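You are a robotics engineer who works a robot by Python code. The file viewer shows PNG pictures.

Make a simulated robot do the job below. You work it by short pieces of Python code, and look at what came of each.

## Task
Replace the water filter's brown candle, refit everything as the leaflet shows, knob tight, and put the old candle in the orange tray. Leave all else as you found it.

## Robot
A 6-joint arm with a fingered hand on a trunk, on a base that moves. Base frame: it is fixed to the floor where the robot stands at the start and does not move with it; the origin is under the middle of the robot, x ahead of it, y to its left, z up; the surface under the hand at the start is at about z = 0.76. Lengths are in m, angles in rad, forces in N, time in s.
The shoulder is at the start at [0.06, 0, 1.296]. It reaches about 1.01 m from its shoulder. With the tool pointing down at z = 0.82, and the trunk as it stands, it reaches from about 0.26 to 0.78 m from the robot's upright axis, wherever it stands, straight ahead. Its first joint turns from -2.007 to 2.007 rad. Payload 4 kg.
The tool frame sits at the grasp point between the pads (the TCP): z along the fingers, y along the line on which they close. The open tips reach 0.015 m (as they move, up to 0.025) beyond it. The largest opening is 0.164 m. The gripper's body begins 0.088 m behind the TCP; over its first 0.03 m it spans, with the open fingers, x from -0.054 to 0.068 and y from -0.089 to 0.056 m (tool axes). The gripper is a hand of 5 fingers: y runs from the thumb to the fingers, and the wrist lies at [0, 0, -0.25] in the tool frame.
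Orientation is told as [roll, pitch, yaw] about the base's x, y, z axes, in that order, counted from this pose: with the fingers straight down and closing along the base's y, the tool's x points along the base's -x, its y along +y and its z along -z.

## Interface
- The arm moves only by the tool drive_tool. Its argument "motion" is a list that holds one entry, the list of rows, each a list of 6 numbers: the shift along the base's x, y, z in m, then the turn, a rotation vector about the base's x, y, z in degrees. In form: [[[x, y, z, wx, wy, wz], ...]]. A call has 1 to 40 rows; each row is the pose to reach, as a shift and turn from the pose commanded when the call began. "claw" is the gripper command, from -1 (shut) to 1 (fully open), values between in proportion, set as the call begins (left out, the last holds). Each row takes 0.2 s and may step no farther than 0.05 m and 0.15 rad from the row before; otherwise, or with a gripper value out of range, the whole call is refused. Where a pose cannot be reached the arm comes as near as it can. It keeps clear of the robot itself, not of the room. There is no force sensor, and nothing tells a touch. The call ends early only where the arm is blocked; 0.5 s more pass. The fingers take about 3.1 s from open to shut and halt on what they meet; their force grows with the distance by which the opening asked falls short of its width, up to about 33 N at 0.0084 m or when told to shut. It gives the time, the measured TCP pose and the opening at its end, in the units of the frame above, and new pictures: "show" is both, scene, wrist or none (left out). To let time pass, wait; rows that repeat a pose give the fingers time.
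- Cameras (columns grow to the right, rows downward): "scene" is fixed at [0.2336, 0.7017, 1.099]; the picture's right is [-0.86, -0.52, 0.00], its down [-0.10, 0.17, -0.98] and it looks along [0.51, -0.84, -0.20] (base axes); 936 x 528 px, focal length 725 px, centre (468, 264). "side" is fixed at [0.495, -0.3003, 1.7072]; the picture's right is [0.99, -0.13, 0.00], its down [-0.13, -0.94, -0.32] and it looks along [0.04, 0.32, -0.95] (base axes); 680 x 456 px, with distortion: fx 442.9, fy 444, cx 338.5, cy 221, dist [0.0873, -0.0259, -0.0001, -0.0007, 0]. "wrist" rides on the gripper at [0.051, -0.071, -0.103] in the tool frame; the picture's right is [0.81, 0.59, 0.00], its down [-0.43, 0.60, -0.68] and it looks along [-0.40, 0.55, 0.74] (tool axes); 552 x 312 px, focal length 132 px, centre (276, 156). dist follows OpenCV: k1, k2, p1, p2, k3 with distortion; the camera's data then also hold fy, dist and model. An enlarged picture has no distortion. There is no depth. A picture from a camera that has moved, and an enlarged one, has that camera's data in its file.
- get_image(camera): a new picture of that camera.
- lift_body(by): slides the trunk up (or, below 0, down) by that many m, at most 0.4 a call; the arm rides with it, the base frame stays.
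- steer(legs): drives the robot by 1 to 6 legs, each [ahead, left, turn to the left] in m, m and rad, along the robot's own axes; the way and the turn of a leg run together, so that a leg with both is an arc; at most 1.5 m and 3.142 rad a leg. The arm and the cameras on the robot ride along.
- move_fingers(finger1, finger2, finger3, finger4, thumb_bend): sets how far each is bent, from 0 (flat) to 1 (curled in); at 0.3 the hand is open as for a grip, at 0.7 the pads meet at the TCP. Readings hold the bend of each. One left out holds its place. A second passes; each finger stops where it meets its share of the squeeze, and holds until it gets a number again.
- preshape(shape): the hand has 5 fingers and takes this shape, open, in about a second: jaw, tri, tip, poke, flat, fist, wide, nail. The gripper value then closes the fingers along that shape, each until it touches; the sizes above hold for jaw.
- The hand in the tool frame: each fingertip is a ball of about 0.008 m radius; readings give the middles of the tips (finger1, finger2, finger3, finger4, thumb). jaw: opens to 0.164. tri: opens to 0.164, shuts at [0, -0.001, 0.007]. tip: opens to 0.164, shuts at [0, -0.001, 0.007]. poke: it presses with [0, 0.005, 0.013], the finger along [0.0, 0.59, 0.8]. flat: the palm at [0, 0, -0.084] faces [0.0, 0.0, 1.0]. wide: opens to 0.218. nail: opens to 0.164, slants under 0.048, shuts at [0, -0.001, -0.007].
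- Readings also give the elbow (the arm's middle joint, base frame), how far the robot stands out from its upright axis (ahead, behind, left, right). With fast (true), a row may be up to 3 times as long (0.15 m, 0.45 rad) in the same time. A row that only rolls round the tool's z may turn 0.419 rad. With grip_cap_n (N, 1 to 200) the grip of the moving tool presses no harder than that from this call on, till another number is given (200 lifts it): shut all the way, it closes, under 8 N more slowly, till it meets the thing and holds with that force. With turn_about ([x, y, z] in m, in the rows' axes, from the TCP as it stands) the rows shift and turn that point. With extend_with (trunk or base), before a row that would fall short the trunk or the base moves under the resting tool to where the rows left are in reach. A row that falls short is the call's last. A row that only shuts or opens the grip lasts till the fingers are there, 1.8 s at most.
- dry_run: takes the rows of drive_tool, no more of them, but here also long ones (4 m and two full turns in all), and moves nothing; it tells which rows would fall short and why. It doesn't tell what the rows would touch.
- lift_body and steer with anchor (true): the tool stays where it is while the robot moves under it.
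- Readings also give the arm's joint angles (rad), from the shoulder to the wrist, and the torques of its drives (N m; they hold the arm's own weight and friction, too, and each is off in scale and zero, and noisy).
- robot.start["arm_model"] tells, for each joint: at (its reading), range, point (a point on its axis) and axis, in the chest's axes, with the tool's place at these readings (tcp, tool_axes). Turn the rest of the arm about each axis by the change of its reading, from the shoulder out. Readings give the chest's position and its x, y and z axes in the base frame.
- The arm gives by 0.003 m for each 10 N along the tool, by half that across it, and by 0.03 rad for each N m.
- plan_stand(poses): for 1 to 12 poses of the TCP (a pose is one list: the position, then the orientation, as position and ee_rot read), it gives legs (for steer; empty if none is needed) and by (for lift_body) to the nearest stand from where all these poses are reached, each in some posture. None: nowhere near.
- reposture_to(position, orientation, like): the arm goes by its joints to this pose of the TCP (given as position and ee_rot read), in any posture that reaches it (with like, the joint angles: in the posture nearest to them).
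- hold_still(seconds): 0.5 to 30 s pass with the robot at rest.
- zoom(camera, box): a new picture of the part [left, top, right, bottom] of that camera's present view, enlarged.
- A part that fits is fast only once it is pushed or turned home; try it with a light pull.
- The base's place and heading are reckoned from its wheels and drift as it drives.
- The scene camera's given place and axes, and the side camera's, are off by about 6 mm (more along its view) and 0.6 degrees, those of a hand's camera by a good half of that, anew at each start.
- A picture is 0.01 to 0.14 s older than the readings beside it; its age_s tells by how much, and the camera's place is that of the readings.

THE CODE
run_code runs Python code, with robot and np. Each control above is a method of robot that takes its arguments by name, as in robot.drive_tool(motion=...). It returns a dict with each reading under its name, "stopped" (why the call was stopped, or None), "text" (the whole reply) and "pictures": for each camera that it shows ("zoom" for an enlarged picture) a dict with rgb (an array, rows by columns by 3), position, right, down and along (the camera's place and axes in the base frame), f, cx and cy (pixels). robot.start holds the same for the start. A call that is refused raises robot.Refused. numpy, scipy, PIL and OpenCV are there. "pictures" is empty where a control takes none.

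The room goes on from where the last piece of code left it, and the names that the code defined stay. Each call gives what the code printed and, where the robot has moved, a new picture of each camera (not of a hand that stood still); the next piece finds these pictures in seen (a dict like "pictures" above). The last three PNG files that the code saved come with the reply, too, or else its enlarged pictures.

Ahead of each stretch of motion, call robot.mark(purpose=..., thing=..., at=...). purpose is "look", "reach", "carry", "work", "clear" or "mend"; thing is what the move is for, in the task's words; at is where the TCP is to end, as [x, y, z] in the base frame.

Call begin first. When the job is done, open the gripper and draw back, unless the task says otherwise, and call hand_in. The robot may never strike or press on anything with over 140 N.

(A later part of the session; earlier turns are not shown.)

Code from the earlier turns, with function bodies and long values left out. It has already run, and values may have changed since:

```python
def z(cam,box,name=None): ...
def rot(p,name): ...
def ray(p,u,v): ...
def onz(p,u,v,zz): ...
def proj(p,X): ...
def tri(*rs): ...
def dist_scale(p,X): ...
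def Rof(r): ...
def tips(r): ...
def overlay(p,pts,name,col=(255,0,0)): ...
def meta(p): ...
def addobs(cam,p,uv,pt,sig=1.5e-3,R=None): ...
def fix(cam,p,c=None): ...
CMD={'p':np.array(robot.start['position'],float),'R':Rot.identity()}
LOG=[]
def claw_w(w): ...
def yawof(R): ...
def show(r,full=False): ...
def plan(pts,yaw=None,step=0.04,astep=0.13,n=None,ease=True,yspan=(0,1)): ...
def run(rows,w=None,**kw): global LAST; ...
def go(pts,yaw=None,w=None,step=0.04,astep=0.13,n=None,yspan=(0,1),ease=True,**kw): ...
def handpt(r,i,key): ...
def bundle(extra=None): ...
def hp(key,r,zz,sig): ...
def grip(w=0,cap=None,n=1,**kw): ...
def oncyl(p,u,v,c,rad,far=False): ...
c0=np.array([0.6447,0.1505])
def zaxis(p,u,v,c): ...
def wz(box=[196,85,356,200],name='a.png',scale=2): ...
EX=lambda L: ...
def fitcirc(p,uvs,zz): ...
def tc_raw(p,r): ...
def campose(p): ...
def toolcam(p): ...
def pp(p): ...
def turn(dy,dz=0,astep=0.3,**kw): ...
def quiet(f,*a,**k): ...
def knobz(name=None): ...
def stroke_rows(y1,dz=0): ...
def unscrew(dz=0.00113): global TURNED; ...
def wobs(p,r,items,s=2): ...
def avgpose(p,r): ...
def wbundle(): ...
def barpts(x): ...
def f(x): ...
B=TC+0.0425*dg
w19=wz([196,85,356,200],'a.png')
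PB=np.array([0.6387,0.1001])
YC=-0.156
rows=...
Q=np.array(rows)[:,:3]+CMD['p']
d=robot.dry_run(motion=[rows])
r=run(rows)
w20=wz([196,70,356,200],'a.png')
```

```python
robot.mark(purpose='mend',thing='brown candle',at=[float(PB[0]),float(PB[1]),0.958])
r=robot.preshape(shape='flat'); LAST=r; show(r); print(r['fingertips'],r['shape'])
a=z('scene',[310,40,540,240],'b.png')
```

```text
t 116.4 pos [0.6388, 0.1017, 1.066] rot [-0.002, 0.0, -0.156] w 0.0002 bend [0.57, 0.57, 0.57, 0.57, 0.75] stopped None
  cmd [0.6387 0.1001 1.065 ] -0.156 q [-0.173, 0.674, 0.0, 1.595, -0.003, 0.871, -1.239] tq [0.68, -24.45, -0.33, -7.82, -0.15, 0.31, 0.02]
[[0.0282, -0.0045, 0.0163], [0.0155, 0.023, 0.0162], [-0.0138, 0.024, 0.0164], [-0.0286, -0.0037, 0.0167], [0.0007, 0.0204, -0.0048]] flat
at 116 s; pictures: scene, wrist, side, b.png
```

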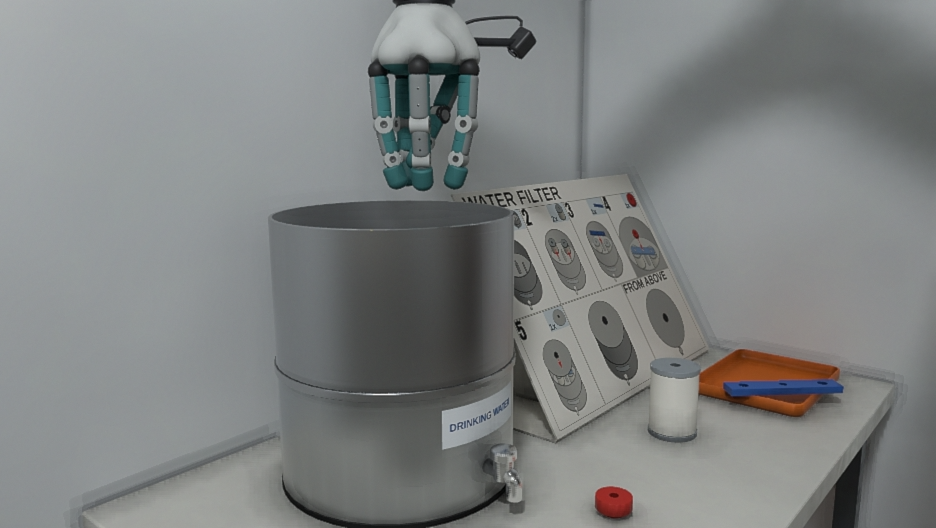

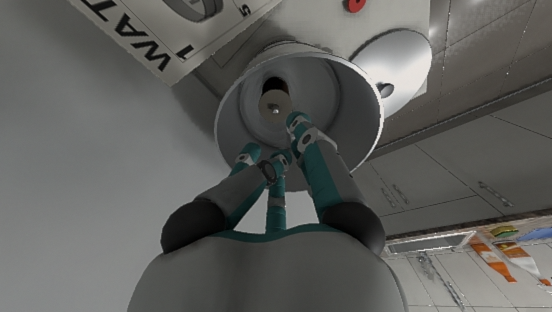

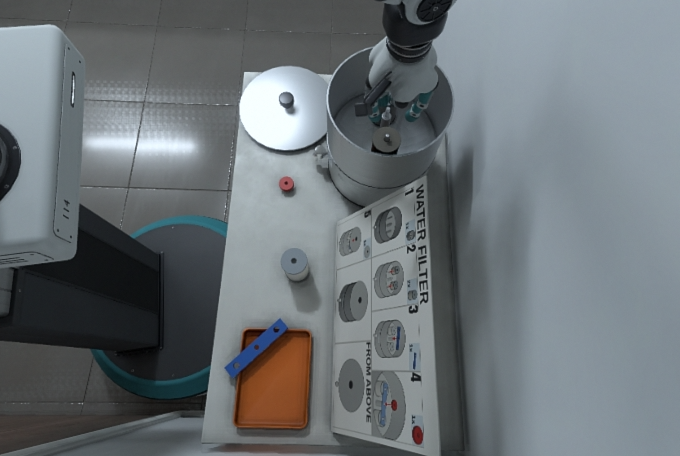

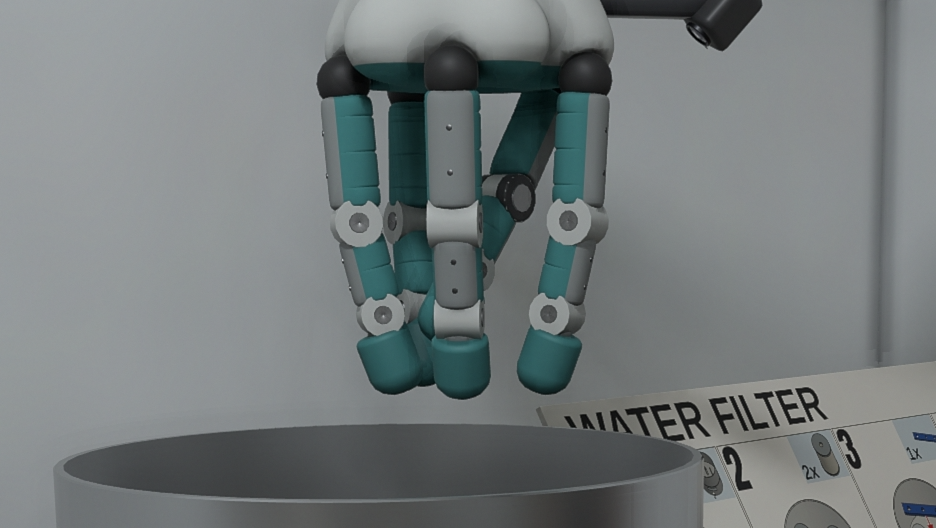

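```python
r=robot.move_fingers(finger1=0.54,finger2=0.54,finger3=0.54,finger4=0.54,thumb_bend=1.0); LAST=r; show(r); print(r['fingertips'],r['shape'])
a=z('scene',[310,40,540,240],'b.png')
w20=wz([166,70,386,230],'a.png')
```

```text
t 118.4 pos [0.6381, 0.101, 1.0676] rot [-0.002, -0.002, -0.156] w 0.0596 bend [0.49, 0.49, 0.49, 0.49, 1.0] stopped None
  cmd [0.6387 0.1001 1.065 ] -0.156 q [-0.171, 0.672, 0.0, 1.597, -0.003, 0.871, -1.241] tq [1.47, -23.45, -0.26, -7.39, -0.22, 0.19, -0.03]
[[0.0455, -0.0152, 0.0129], [0.0279, 0.0378, 0.0131], [-0.0284, 0.0379, 0.0135], [-0.0454, -0.014, 0.0145], [-0.0002, 0.0261, -0.0293]] fingers
at 118 s; pictures: scene, wrist, side, b.png, a.png
```

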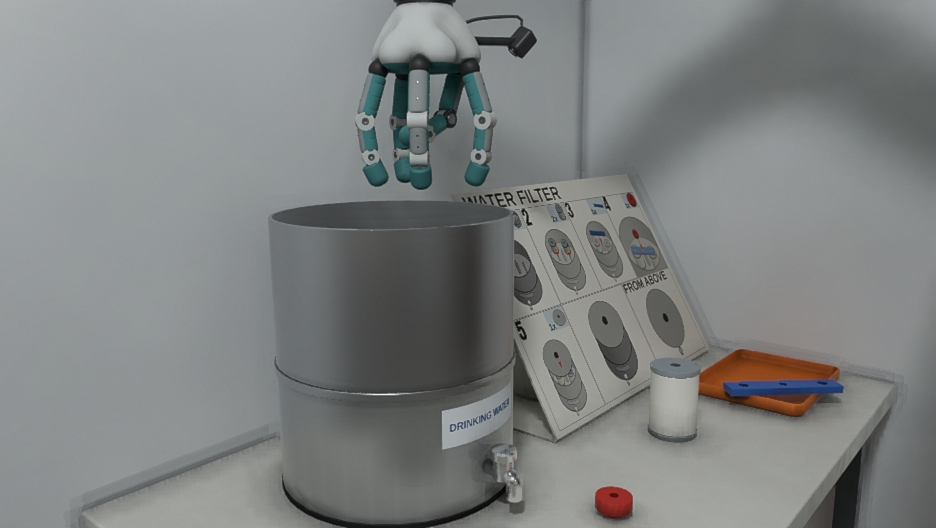

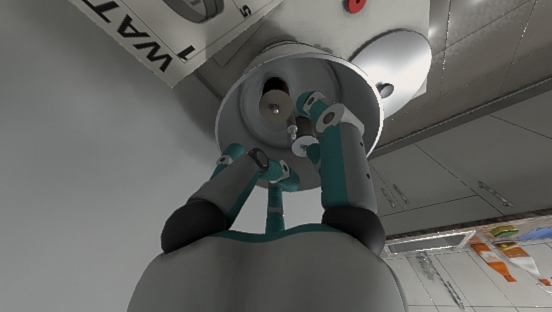

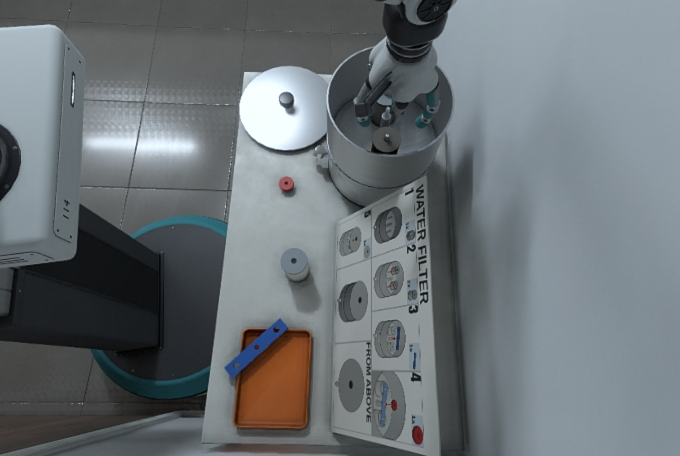

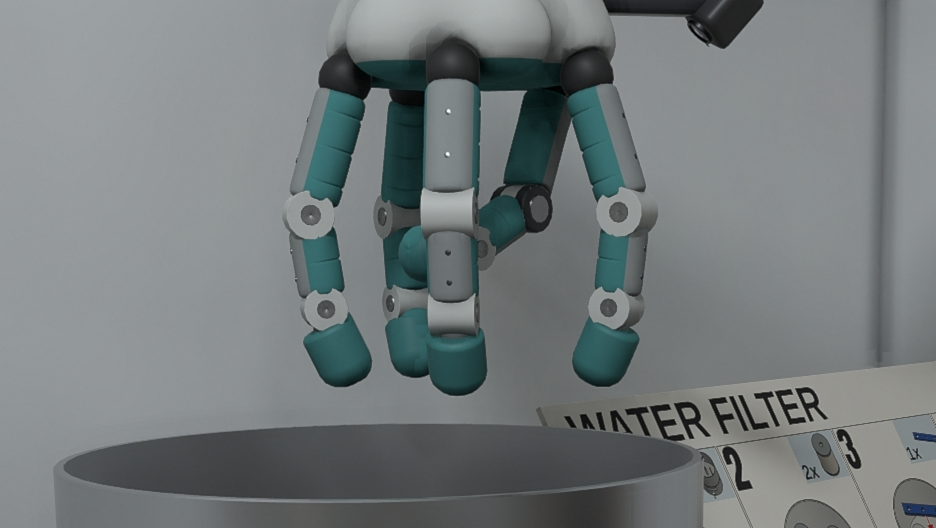

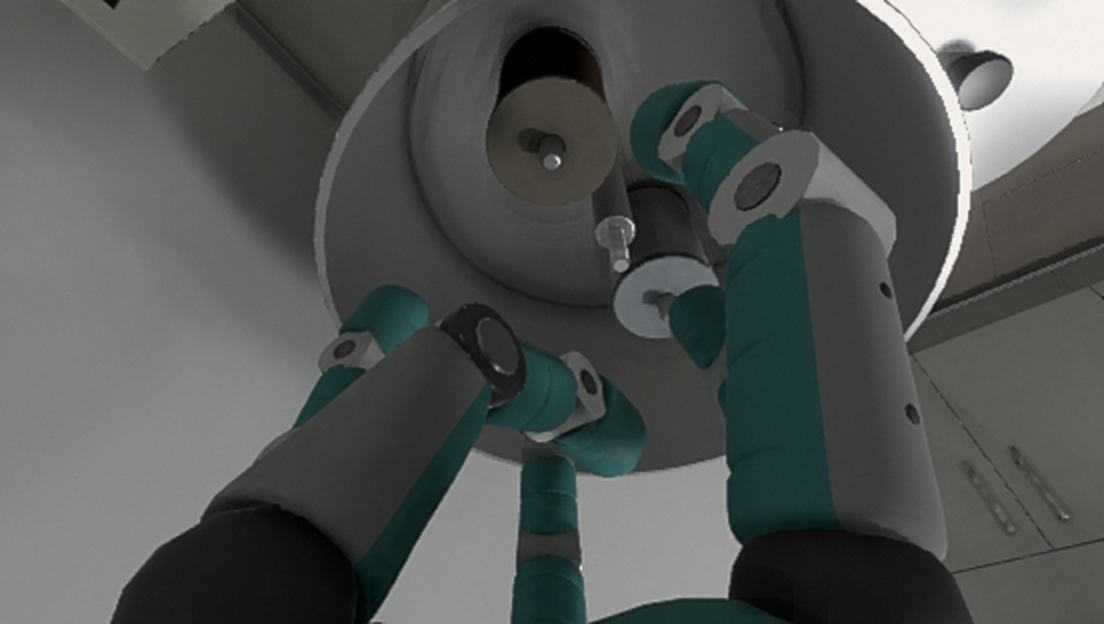

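```python
robot.mark(purpose='reach',thing='brown candle',at=[0.6385,0.1,0.96])
r=go([[0.6385,0.1,0.960]],step=0.016,grip_cap_n=20); print(r['fingertips'])
w21=wz([196,85,356,200],'a.png'); print(*pp(w21)); R21=dict(r)
b=z('side',[340,70,440,175],'c.png')
```

```text
t 120.5 pos [0.6383, 0.1005, 0.9618] rot [-0.002, 0.0, -0.156] w 0.0579 bend [0.54, 0.54, 0.54, 0.53, 1.0] stopped None
  cmd [0.6385 0.1    0.96  ] -0.156 q [-0.173, 0.862, 0.0, 1.578, -0.005, 0.7, -1.237] tq [0.78, -26.14, -0.35, -6.35, -0.18, 0.2, 0.03]
[[0.0389, -0.013, 0.0064], [0.024, 0.0329, 0.0056], [-0.0232, 0.0326, 0.0061], [-0.0397, -0.0126, 0.007], [-0.0006, 0.0278, -0.0402]]
[0.6375 0.1013 0.9601] [-0.0046  0.0007 -0.1563]
at 121 s; pictures: scene, wrist, side, a.png, c.png
```

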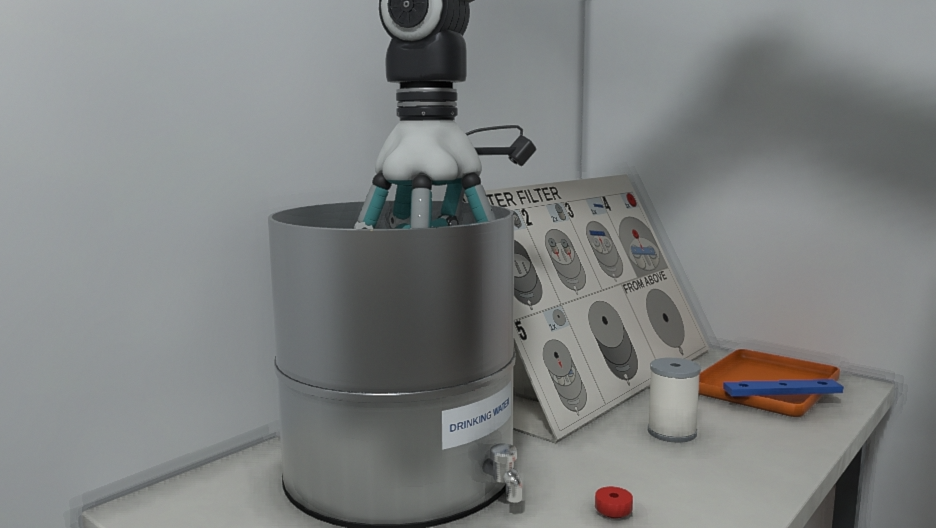

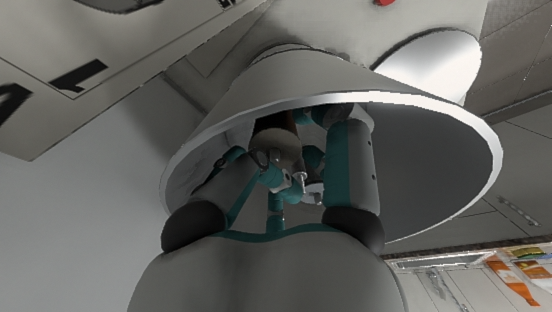

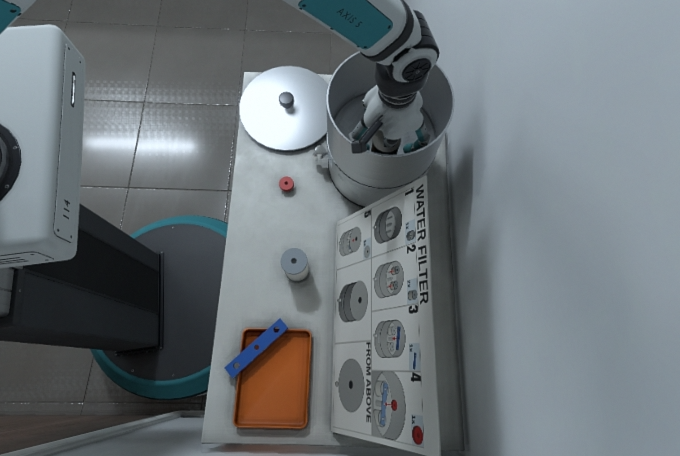

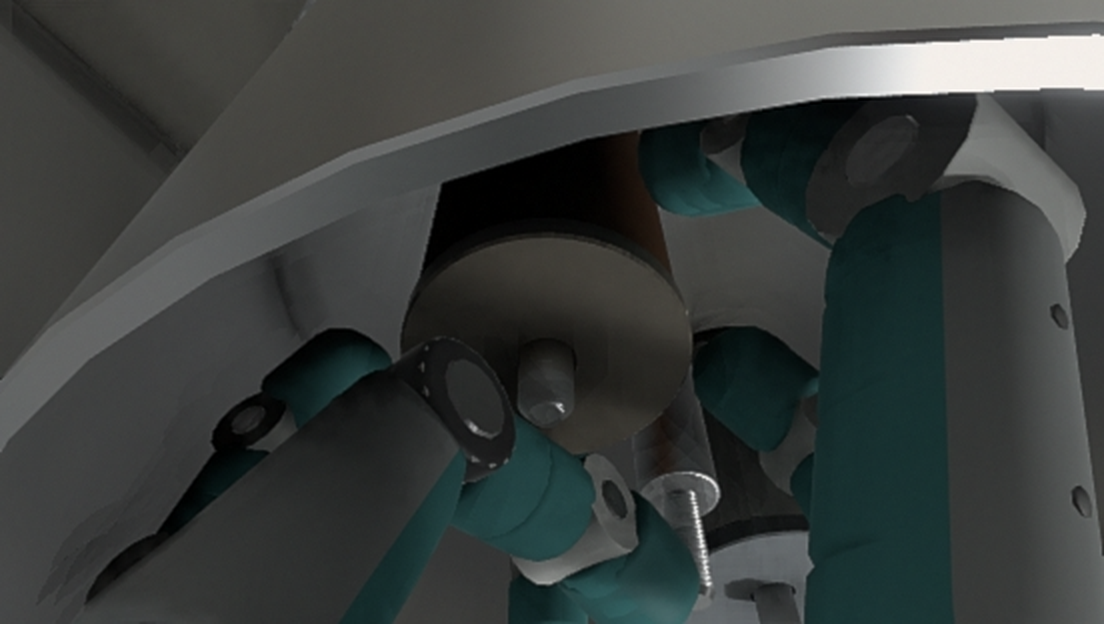

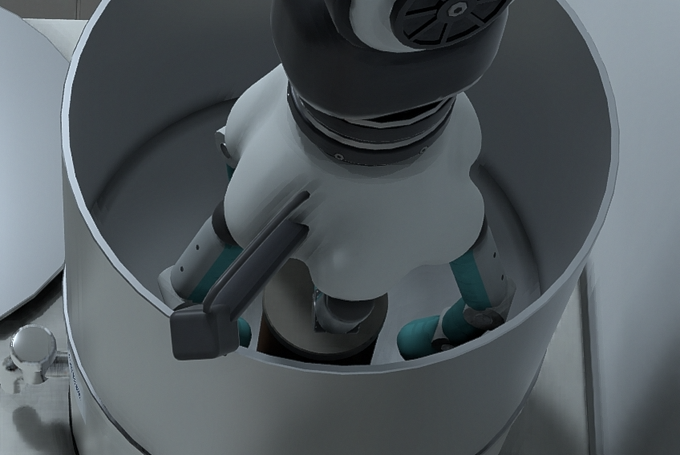

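```python
r=robot.move_fingers(finger1=0.605,finger4=0.605,finger2=0.586,finger3=0.586); LAST=r; show(r); print(r['fingertips'])
w22=wz([196,85,356,200],'a.png'); print(*pp(w22)); R22=dict(r); CANDP=CMD['p'].copy()
robot.mark(purpose='carry',thing='brown candle',at=[0.39,-0.315,0.84])
r=run([[0,0,dz,0,0,0] for dz in [0.002,0.005,0.009,0.014,0.02]]); print(r['fingertips'])
w23=wz([196,85,356,200],'b.png'); print(*pp(w23)); R23=dict(r)
```

```text
t 121.8 pos [0.6377, 0.1012, 0.9605] rot [-0.002, -0.002, -0.156] w 0.0521 bend [0.59, 0.58, 0.58, 0.59, 0.99] stopped None
  cmd [0.6385 0.1    0.96  ] -0.156 q [-0.173, 0.862, 0.0, 1.58, -0.005, 0.698, -1.237] tq [0.08, -25.44, -0.29, -6.17, 0.04, 0.25, 0.05]
[[0.0289, -0.0094, 0.0081], [0.02, 0.0273, 0.0071], [-0.0193, 0.0267, 0.0065], [-0.0288, -0.0092, 0.0072], [0.0005, 0.0277, -0.039]]
[0.6373 0.1007 0.9603] [-0.0048  0.     -0.1566]
t 123.2 pos [0.6361, 0.1008, 0.9803] rot [-0.002, 0.0, -0.156] w 0.0521 bend [0.59, 0.58, 0.58, 0.59, 0.99] stopped None
  cmd [0.6385 0.1    0.98  ] -0.156 q [-0.171, 0.822, 0.0, 1.592, -0.005, 0.724, -1.239] tq [0.86, -26.9, -0.25, -7.58, -0.15, 0.39, -0.03]
[[0.0289, -0.0094, 0.0081], [0.02, 0.0273, 0.0071], [-0.0194, 0.0273, 0.0086], [-0.0288, -0.0092, 0.0072], [0.0005, 0.0277, -0.039]]
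[0.6381 0.0988 0.9804] [-0.0054 -0.001  -0.1572]
at 123 s; pictures: scene, wrist, side, a.png, b.png
```

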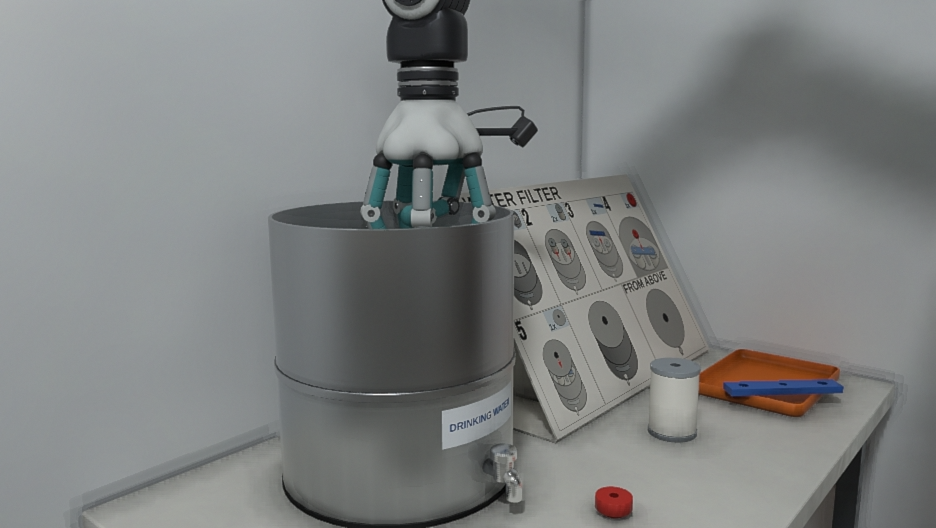

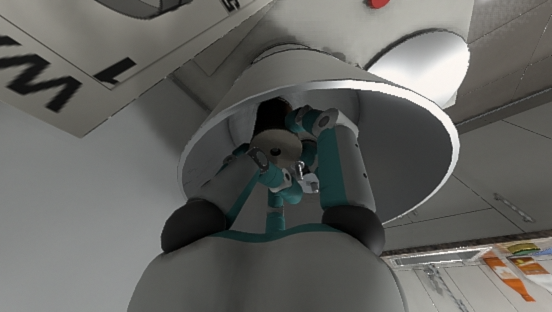

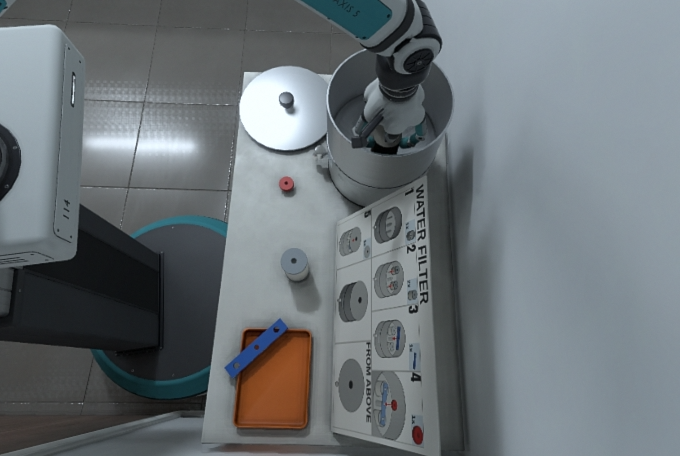

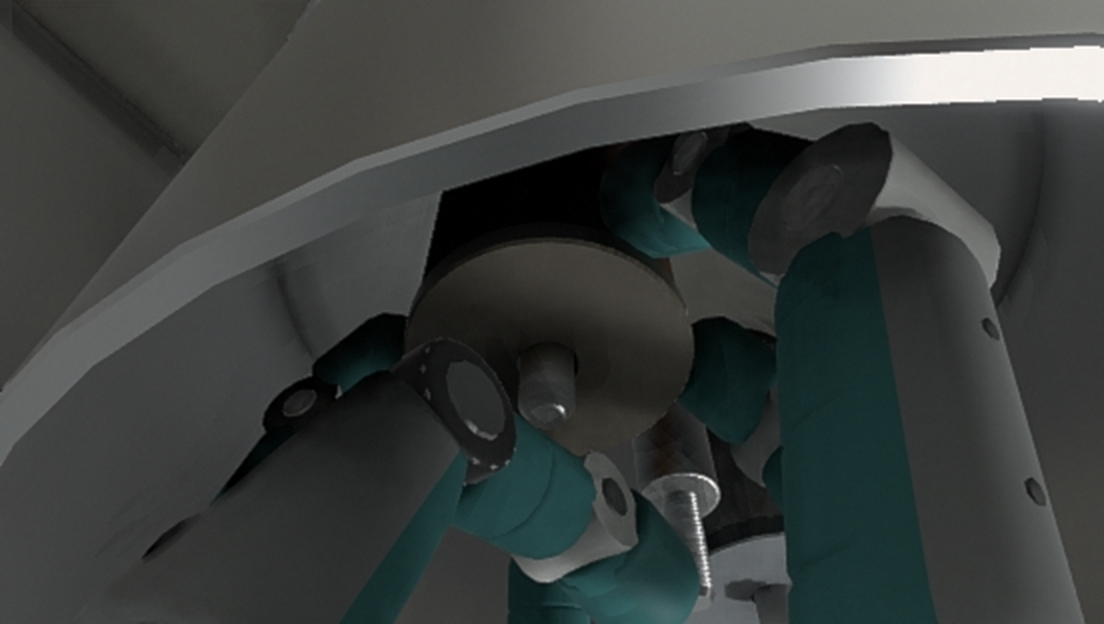

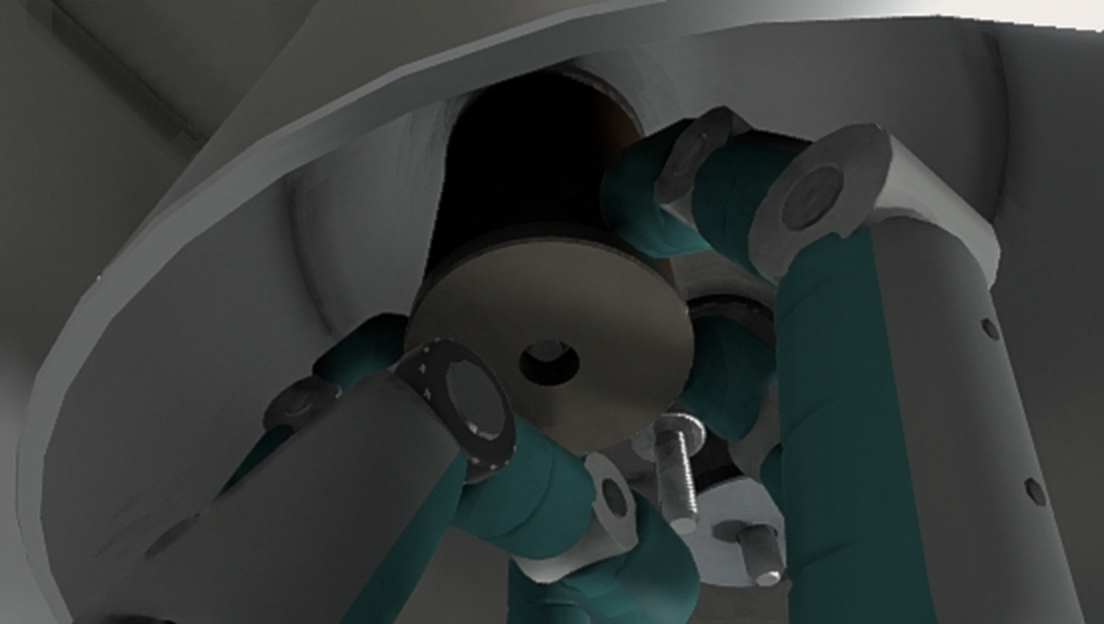

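```python
r=go([[0.6385,0.1,1.115]],step=0.02); print(r['fingertips'])
w24=wz([196,85,356,200],'a.png'); print(*pp(w24)); R24=dict(r)
sc2=z('scene',[330,90,520,230],'b.png')
sd2=z('side',[350,72,426,162],'c.png')
```

```text
t 125.4 pos [0.6373, 0.1002, 1.1163] rot [-0.002, -0.002, -0.156] w 0.0521 bend [0.59, 0.58, 0.58, 0.59, 1.0] stopped None
  cmd [0.6385 0.1    1.115 ] -0.156 q [-0.173, 0.595, 0.0, 1.585, -0.003, 0.96, -1.239] tq [0.79, -23.94, -0.34, -8.96, -0.19, 0.32, -0.01]
[[0.0289, -0.0094, 0.0081], [0.02, 0.0273, 0.0071], [-0.0194, 0.0273, 0.0086], [-0.0288, -0.0092, 0.0072], [-0.0004, 0.029, -0.0389]]
[0.6401 0.1005 1.1159] [-0.005  -0.0009 -0.1561]
at 125 s; pictures: scene, wrist, side, a.png, b.png, c.png
```

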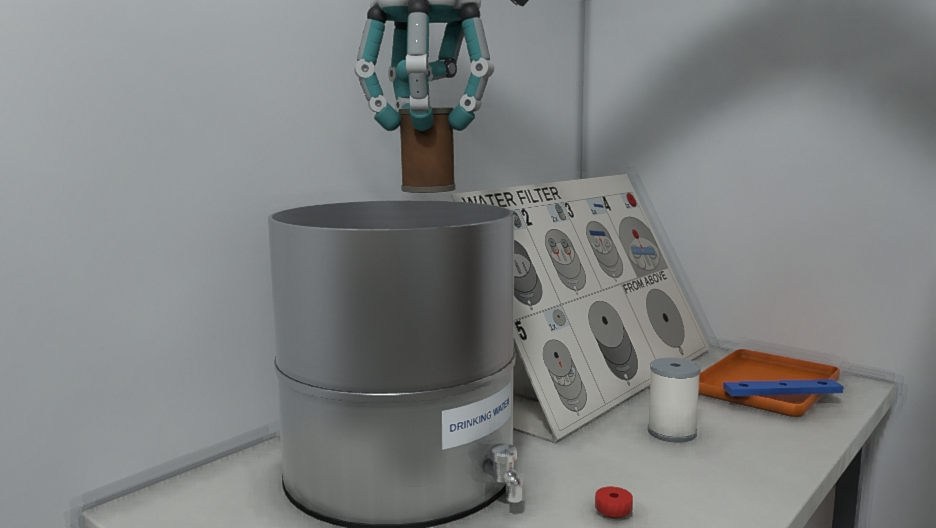

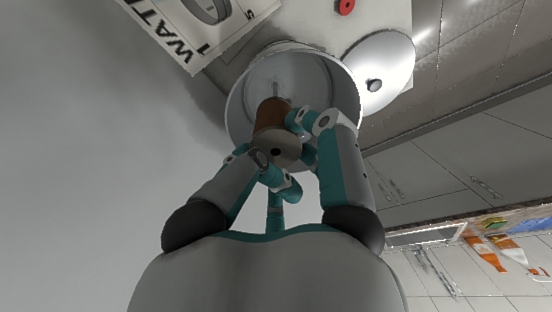

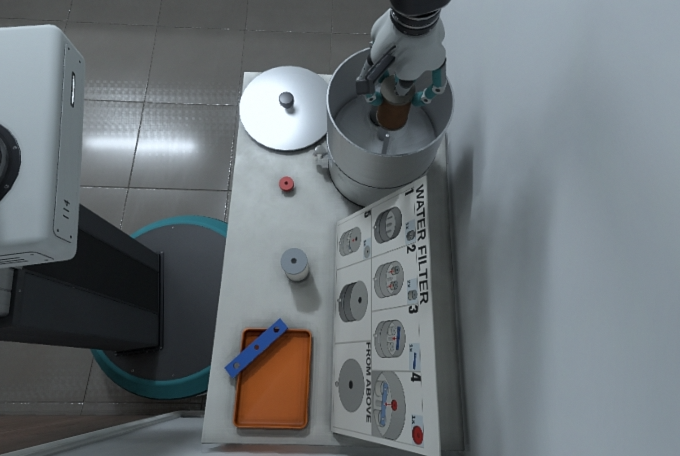

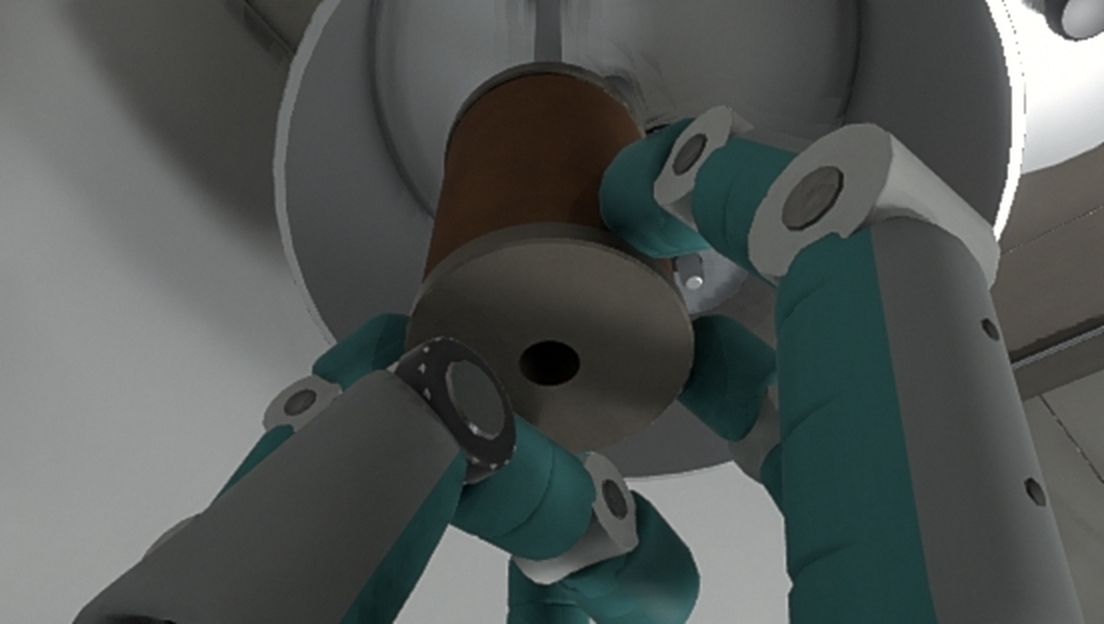

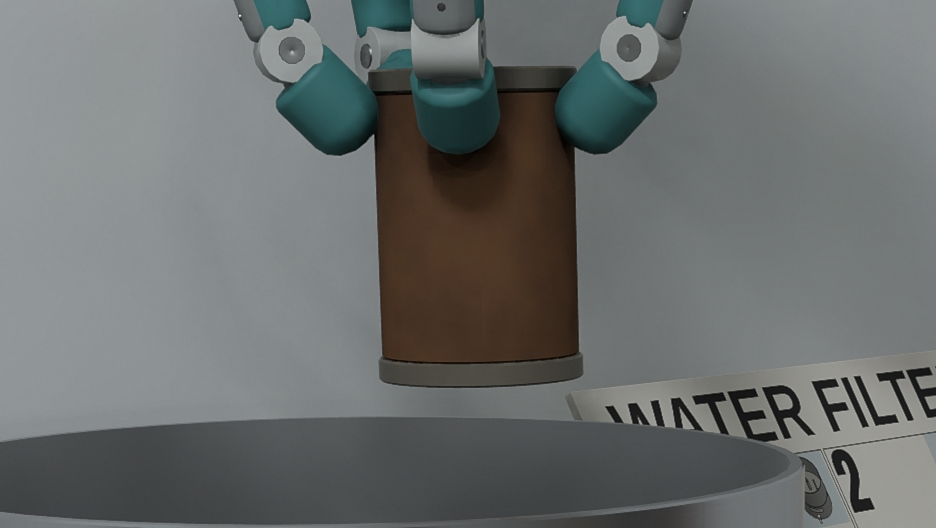

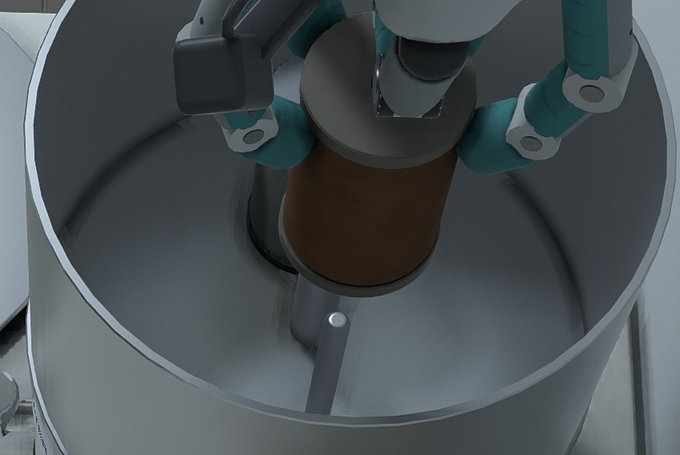

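```python
a=z('side',[0,380,260,456],'a.png'); b=z('side',[230,400,490,456],'b.png')
sd=fix('side',seen['side']); sn=fix('scene',seen['scene'])
for uv in [(205,415),(100,430),(20,446)]: print(onz(sd,*uv,0.0))
print('corner ray',ray(sn,584,100))
for uv in [(897,385),(708,345),(800,362)]: print(onz(sn,*uv,0.76))
print([l['elbow'] for l in LOG[-8:]])
```

```text
[ 0.0181 -0.3704  0.    ]
[-0.3311 -0.3636  0.    ]
[-0.5836 -0.3716  0.    ]
corner ray (array([0.2321, 0.6983, 1.1021]), array([ 0.3774, -0.9255,  0.0319]))
[ 0.2176 -0.3819  0.76  ]
[ 0.476  -0.4374  0.76  ]
[ 0.3407 -0.4201  0.76  ]
[[0.3445, 0.0731, 1.495], [0.3119, 0.0616, 1.5389], [0.3087, -0.2043, 1.4483], [0.2839, -0.1865, 1.4975], [0.3053, 0.0445, 1.5497], [0.3459, 0.0504, 1.4935], [0.3407, 0.0497, 1.5069], [0.2865, 0.0381, 1.5675]]
at 125 s; pictures: a.png, b.png
```

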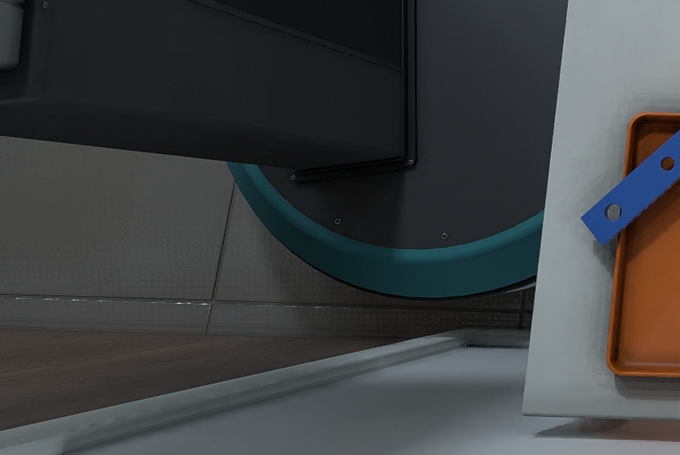

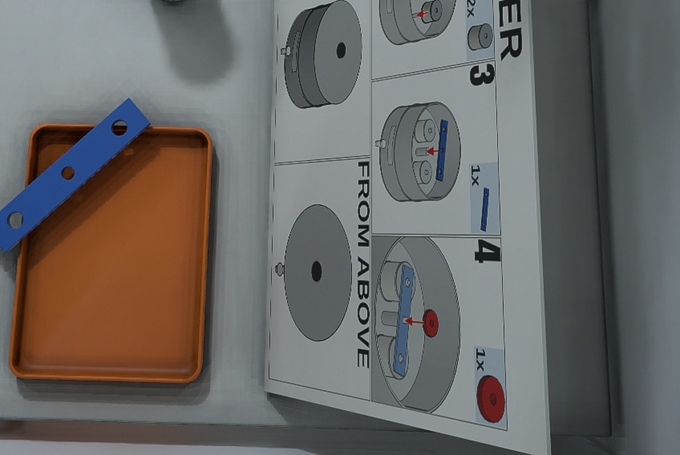

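```python
OT=np.array([0.390,-0.3135])
robot.mark(purpose='carry',thing='brown candle',at=[0.39,-0.3135,0.836])
rows=plan([[0.55,0.03,1.125],[0.44,-0.17,1.05],[0.393,-0.305,0.93],[OT[0],OT[1],0.855]],yaw=-0.79,astep=0.1,yspan=(0.15,0.85),step=0.04)
Q=np.array(rows)[:,:3]+CMD['p']; print(np.c_[Q,np.linalg.norm(Q[:,:2]-c0,axis=1),np.array(rows)[:,5]][::2])
e=np.array(rows[-1]); rows+= [list(e+[0,0,dz,0,0,0]) for dz in [-0.009,-0.015,-0.018,-0.0195]]
d=robot.dry_run(motion=[rows]); print(d['text']); assert 'every row' in d['text']
r=run(rows); print(r['fingertips'])
w25=wz([196,60,356,200],'a.png'); print(*pp(w25))
ts3=z('scene',[690,270,850,425],'b.png')
```

```text
[[  0.6227   0.09     1.1184   0.0644  -0.    ]
 [  0.5845   0.0627   1.1236   0.1064  -0.    ]
 [  0.5459   0.0251   1.1249   0.1597  -2.3526]
 [  0.5104  -0.0256   1.1154   0.2215  -7.784 ]
 [  0.4775  -0.0861   1.0924   0.2897 -13.6391]
 [  0.4493  -0.1478   1.062    0.3566 -19.6757]
 [  0.4259  -0.2067   1.029    0.4189 -25.6518]
 [  0.4058  -0.2654   0.9873   0.4796 -31.3253]
 [  0.3943  -0.301    0.9422   0.5163 -36.3255]
 [  0.391   -0.3107   0.8968   0.5264 -36.3255]
 [  0.39    -0.3135   0.855    0.5293 -36.3255]]
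every row is in reach
fingertips at the last pose, as now bent (base frame): [[0.362, -0.299, 0.828], [0.394, -0.28, 0.829], [0.421, -0.307, 0.828], [0.403, -0.34, 0.828], [0.409, -0.292, 0.875]]
t 130.6 pos [0.3882, -0.3146, 0.8398] rot [0.001, 0.0, -0.789] w 0.0518 bend [0.59, 0.58, 0.58, 0.59, 1.0] stopped None
  cmd [ 0.39   -0.3135  0.8355] -0.79 q [0.766, 0.949, 0.0, 1.925, 0.005, 0.265, -1.552] tq [0.09, -21.18, -0.24, -3.23, -0.12, -0.26, 0.05]
[[0.0289, -0.0094, 0.0081], [0.02, 0.0273, 0.0071], [-0.019, 0.0253, 0.0067], [-0.0288, -0.0092, 0.0072], [-0.0002, 0.0293, -0.0403]]
[ 0.3897 -0.3152  0.8403] [ 0.0003 -0.0008 -0.79  ]
at 131 s; pictures: scene, wrist, side, a.png, b.png
```

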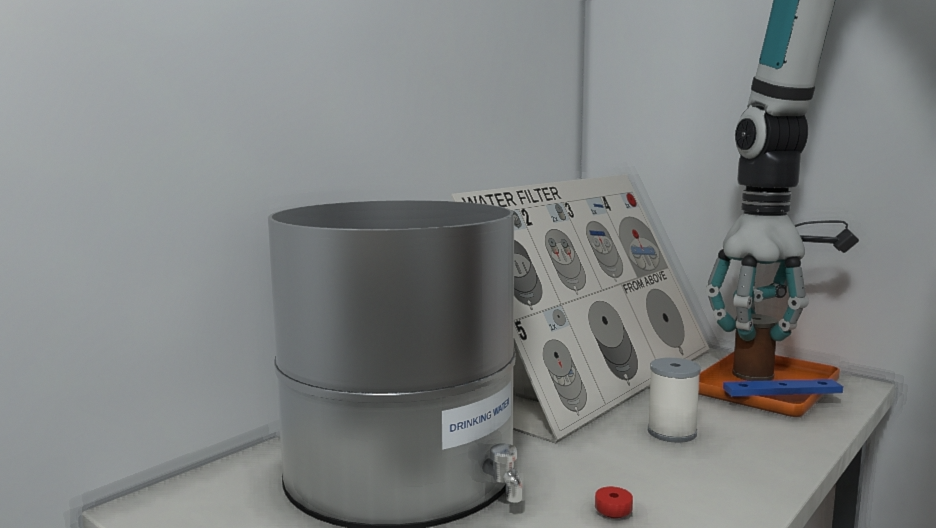

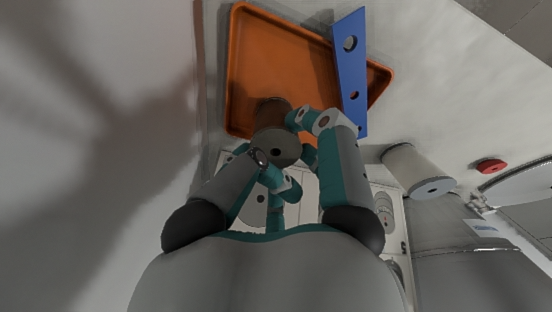

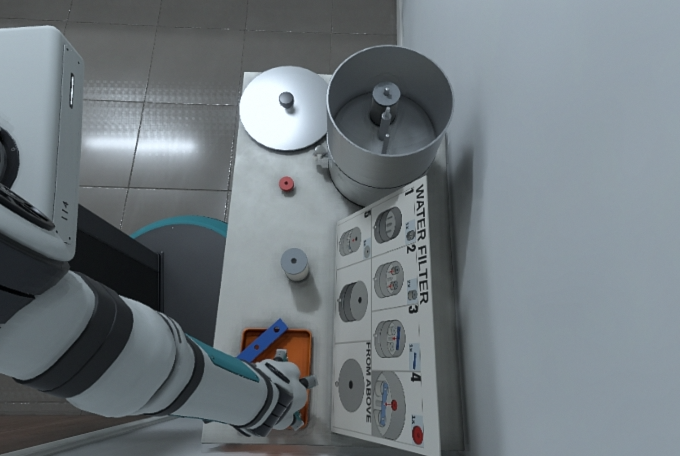

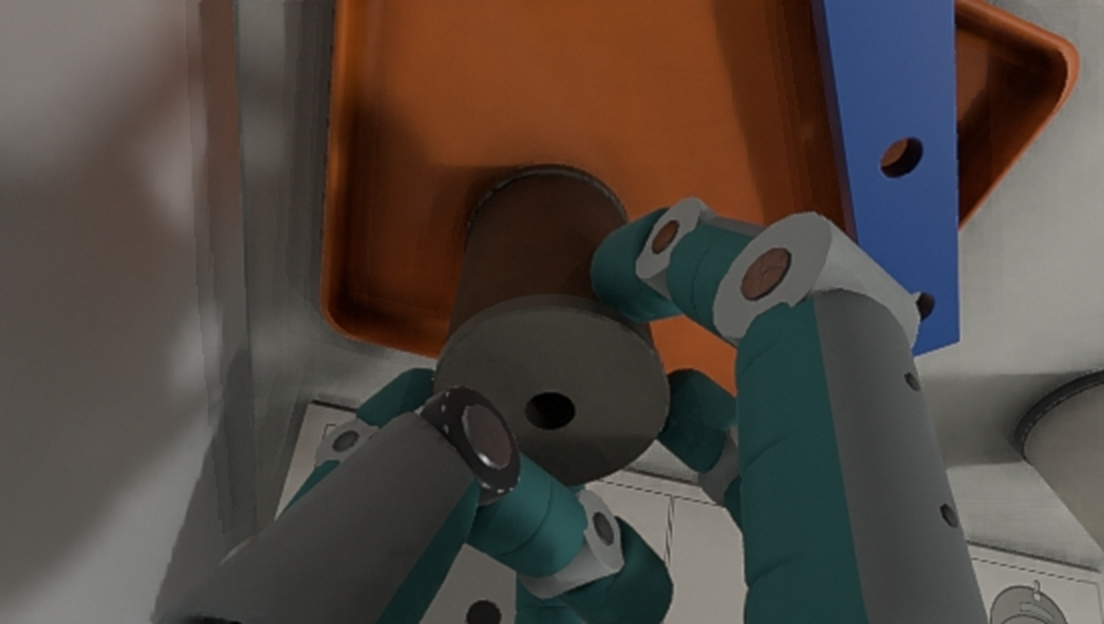

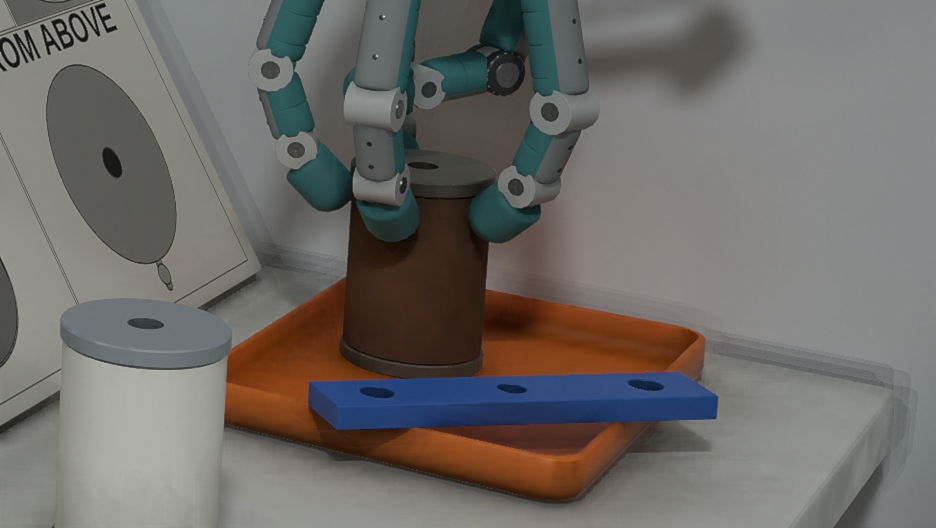

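```python
robot.mark(purpose='clear',thing='brown candle',at=[0.39,-0.3135,0.88])
r=robot.move_fingers(finger1=0.535,finger4=0.535,finger2=0.535,finger3=0.535); LAST=r; show(r); print(r['fingertips'])
NC=np.array([0.4332,-0.0783])
robot.mark(purpose='reach',thing='new candle',at=[float(NC[0]),float(NC[1]),0.833])
rows=plan([[0.39,-0.3135,0.875],[0.398,-0.27,0.905],[0.424,-0.13,0.905],[NC[0],NC[1],0.875]],yaw=YC,astep=0.1,yspan=(0.2,0.95),step=0.032)
Q=np.array(rows)[:,:3]+CMD['p']; print(np.c_[Q,np.array(rows)[:,5]])
d=robot.dry_run(motion=[rows]); assert 'every row' in d['text']
r=run(rows); print(r['fingertips']); R26=dict(r)
w26=wz([196,85,356,200],'a.png'); print(*pp(w26))
ts4=z('scene',[600,270,850,450],'b.png')
```

```text
t 131.7 pos [0.3889, -0.3149, 0.8376] rot [0.001, 0.0, -0.789] w 0.0585 bend [0.53, 0.53, 0.53, 0.53, 1.0] stopped None
  cmd [ 0.39   -0.3135  0.8355] -0.79 q [0.764, 0.955, 0.0, 1.923, 0.007, 0.262, -1.552] tq [0.71, -22.53, -0.52, -3.37, -0.18, 0.29, 0.0]
[[0.0397, -0.0128, 0.0067], [0.024, 0.0337, 0.007], [-0.025, 0.034, 0.0074], [-0.0399, -0.013, 0.0061], [0.0, 0.0286, -0.0392]]
[[ 0.39   -0.3135  0.8538  0.    ]
 [ 0.39   -0.3135  0.8731  0.    ]
 [ 0.3921 -0.3022  0.8916  0.3784]
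 [ 0.3973 -0.2739  0.9047  4.8434]
 [ 0.4023 -0.247   0.905   9.6111]
 [ 0.4079 -0.2171  0.905  14.5302]
 [ 0.4136 -0.1863  0.905  19.4493]
 [ 0.4191 -0.1569  0.905  24.217 ]
 [ 0.4238 -0.1309  0.905  28.682 ]
 [ 0.4277 -0.1092  0.8985 32.693 ]
 [ 0.4309 -0.0916  0.8859 36.0985]
 [ 0.4332 -0.0783  0.875  36.3255]]
t 134.7 pos [0.433, -0.0786, 0.8767] rot [-0.002, 0.003, -0.153] w 0.0585 bend [0.53, 0.53, 0.53, 0.53, 1.0] stopped None
  cmd [ 0.4332 -0.0783  0.875 ] -0.156 q [0.208, 0.78, 0.0, 2.197, -0.012, 0.168, -1.613] tq [0.86, -20.28, -0.66, -2.28, -0.05, 0.34, -0.09]
[[0.0397, -0.0128, 0.0067], [0.024, 0.0337, 0.007], [-0.025, 0.034, 0.0074], [-0.0399, -0.013, 0.0061], [0.0, 0.0286, -0.0392]]
[ 0.4338 -0.0797  0.8764] [-0.001   0.005  -0.1547]
at 135 s; pictures: scene, wrist, side, a.png, b.png
```

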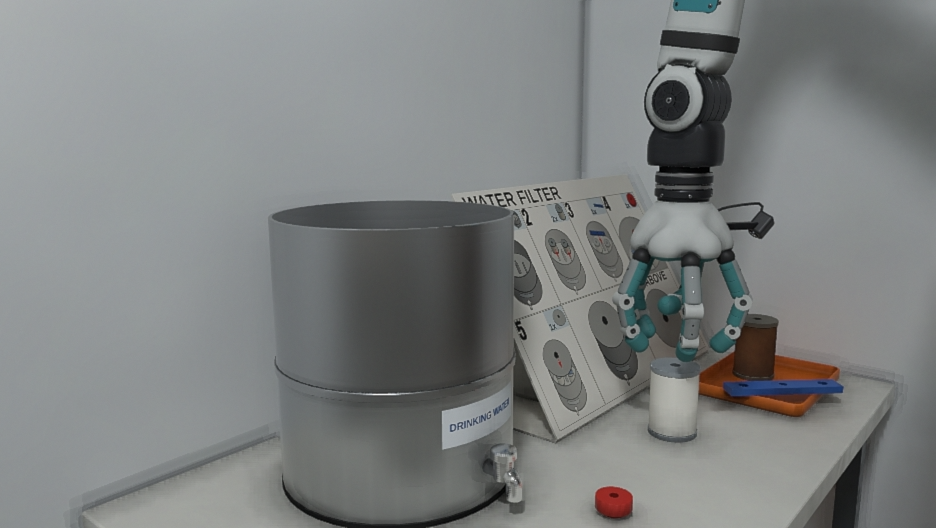

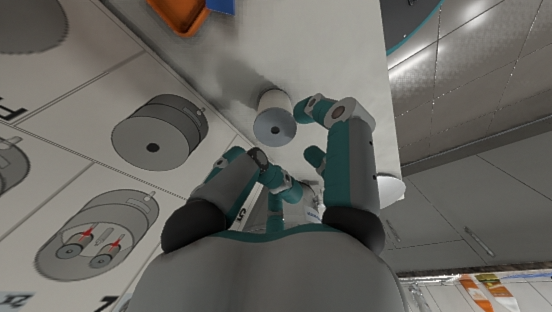

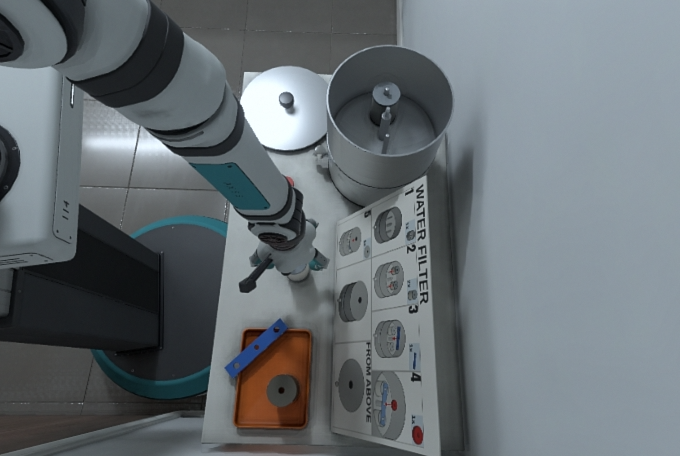

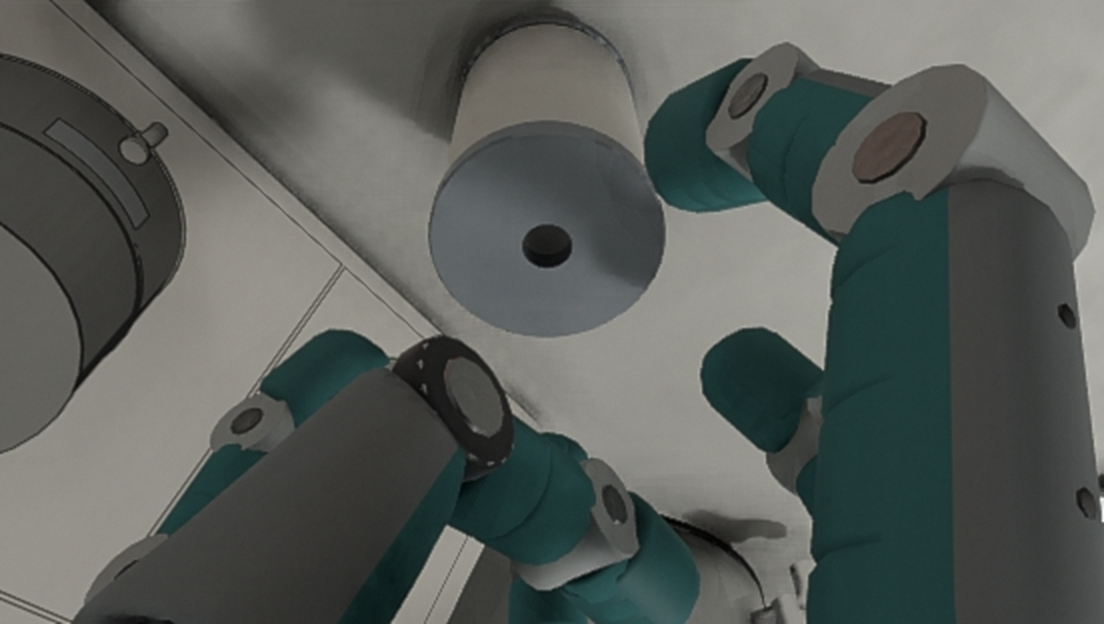

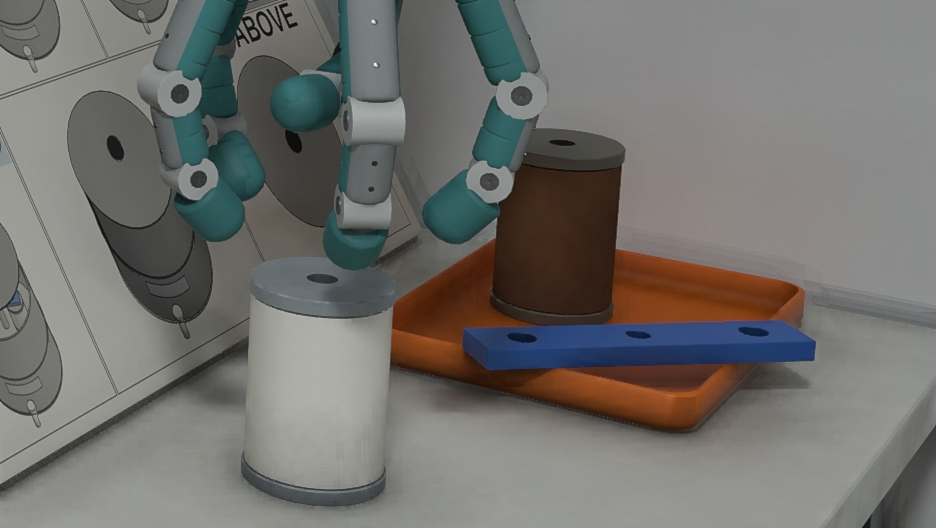

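```python
P,Rh=avgpose(w26,R26); tc=toolcam(w26)
Xn=onz(tc,547/2,246/2,P[2]-0.840); print('new in tool',Xn,'world',P+Rh@Xn,'hand',P)
print('circle',fitcirc(tc,np.array([(430,232),(664,232),(547,135),(547,336)])/2,Xn[2]))
tc2=toolcam(w24); Xo=onz(tc2,549.5/2,362.5/2,-0.006); print('old in tool',Xo,fitcirc(tc2,np.array([(549,238),(692,345),(410,325),(600,443)])/2,-0.006))
Xo0=onz(toolcam(w21),547/2,360/2,-0.0055); print('old before grip',Xo0)
dW=(P+Rh@Xn-P)[:2]-(Rh@Xo)[:2]; print('shift',dW)
```

```text
new in tool [-0.0004  0.0009  0.0365] world [ 0.4338 -0.0784  0.84  ] hand [ 0.4334 -0.0791  0.8765]
circle (array([-0.0004,  0.0009]), np.float64(0.052815713421814084))
old in tool [ 0.0009 -0.0001 -0.006 ] (array([ 0.0016, -0.001 ]), np.float64(0.05070175516938519))
old before grip [ 0.0006 -0.0006 -0.0055]
shift [0.0013 0.0008]
at 135 s; pictures: none, as the robot has not moved
```

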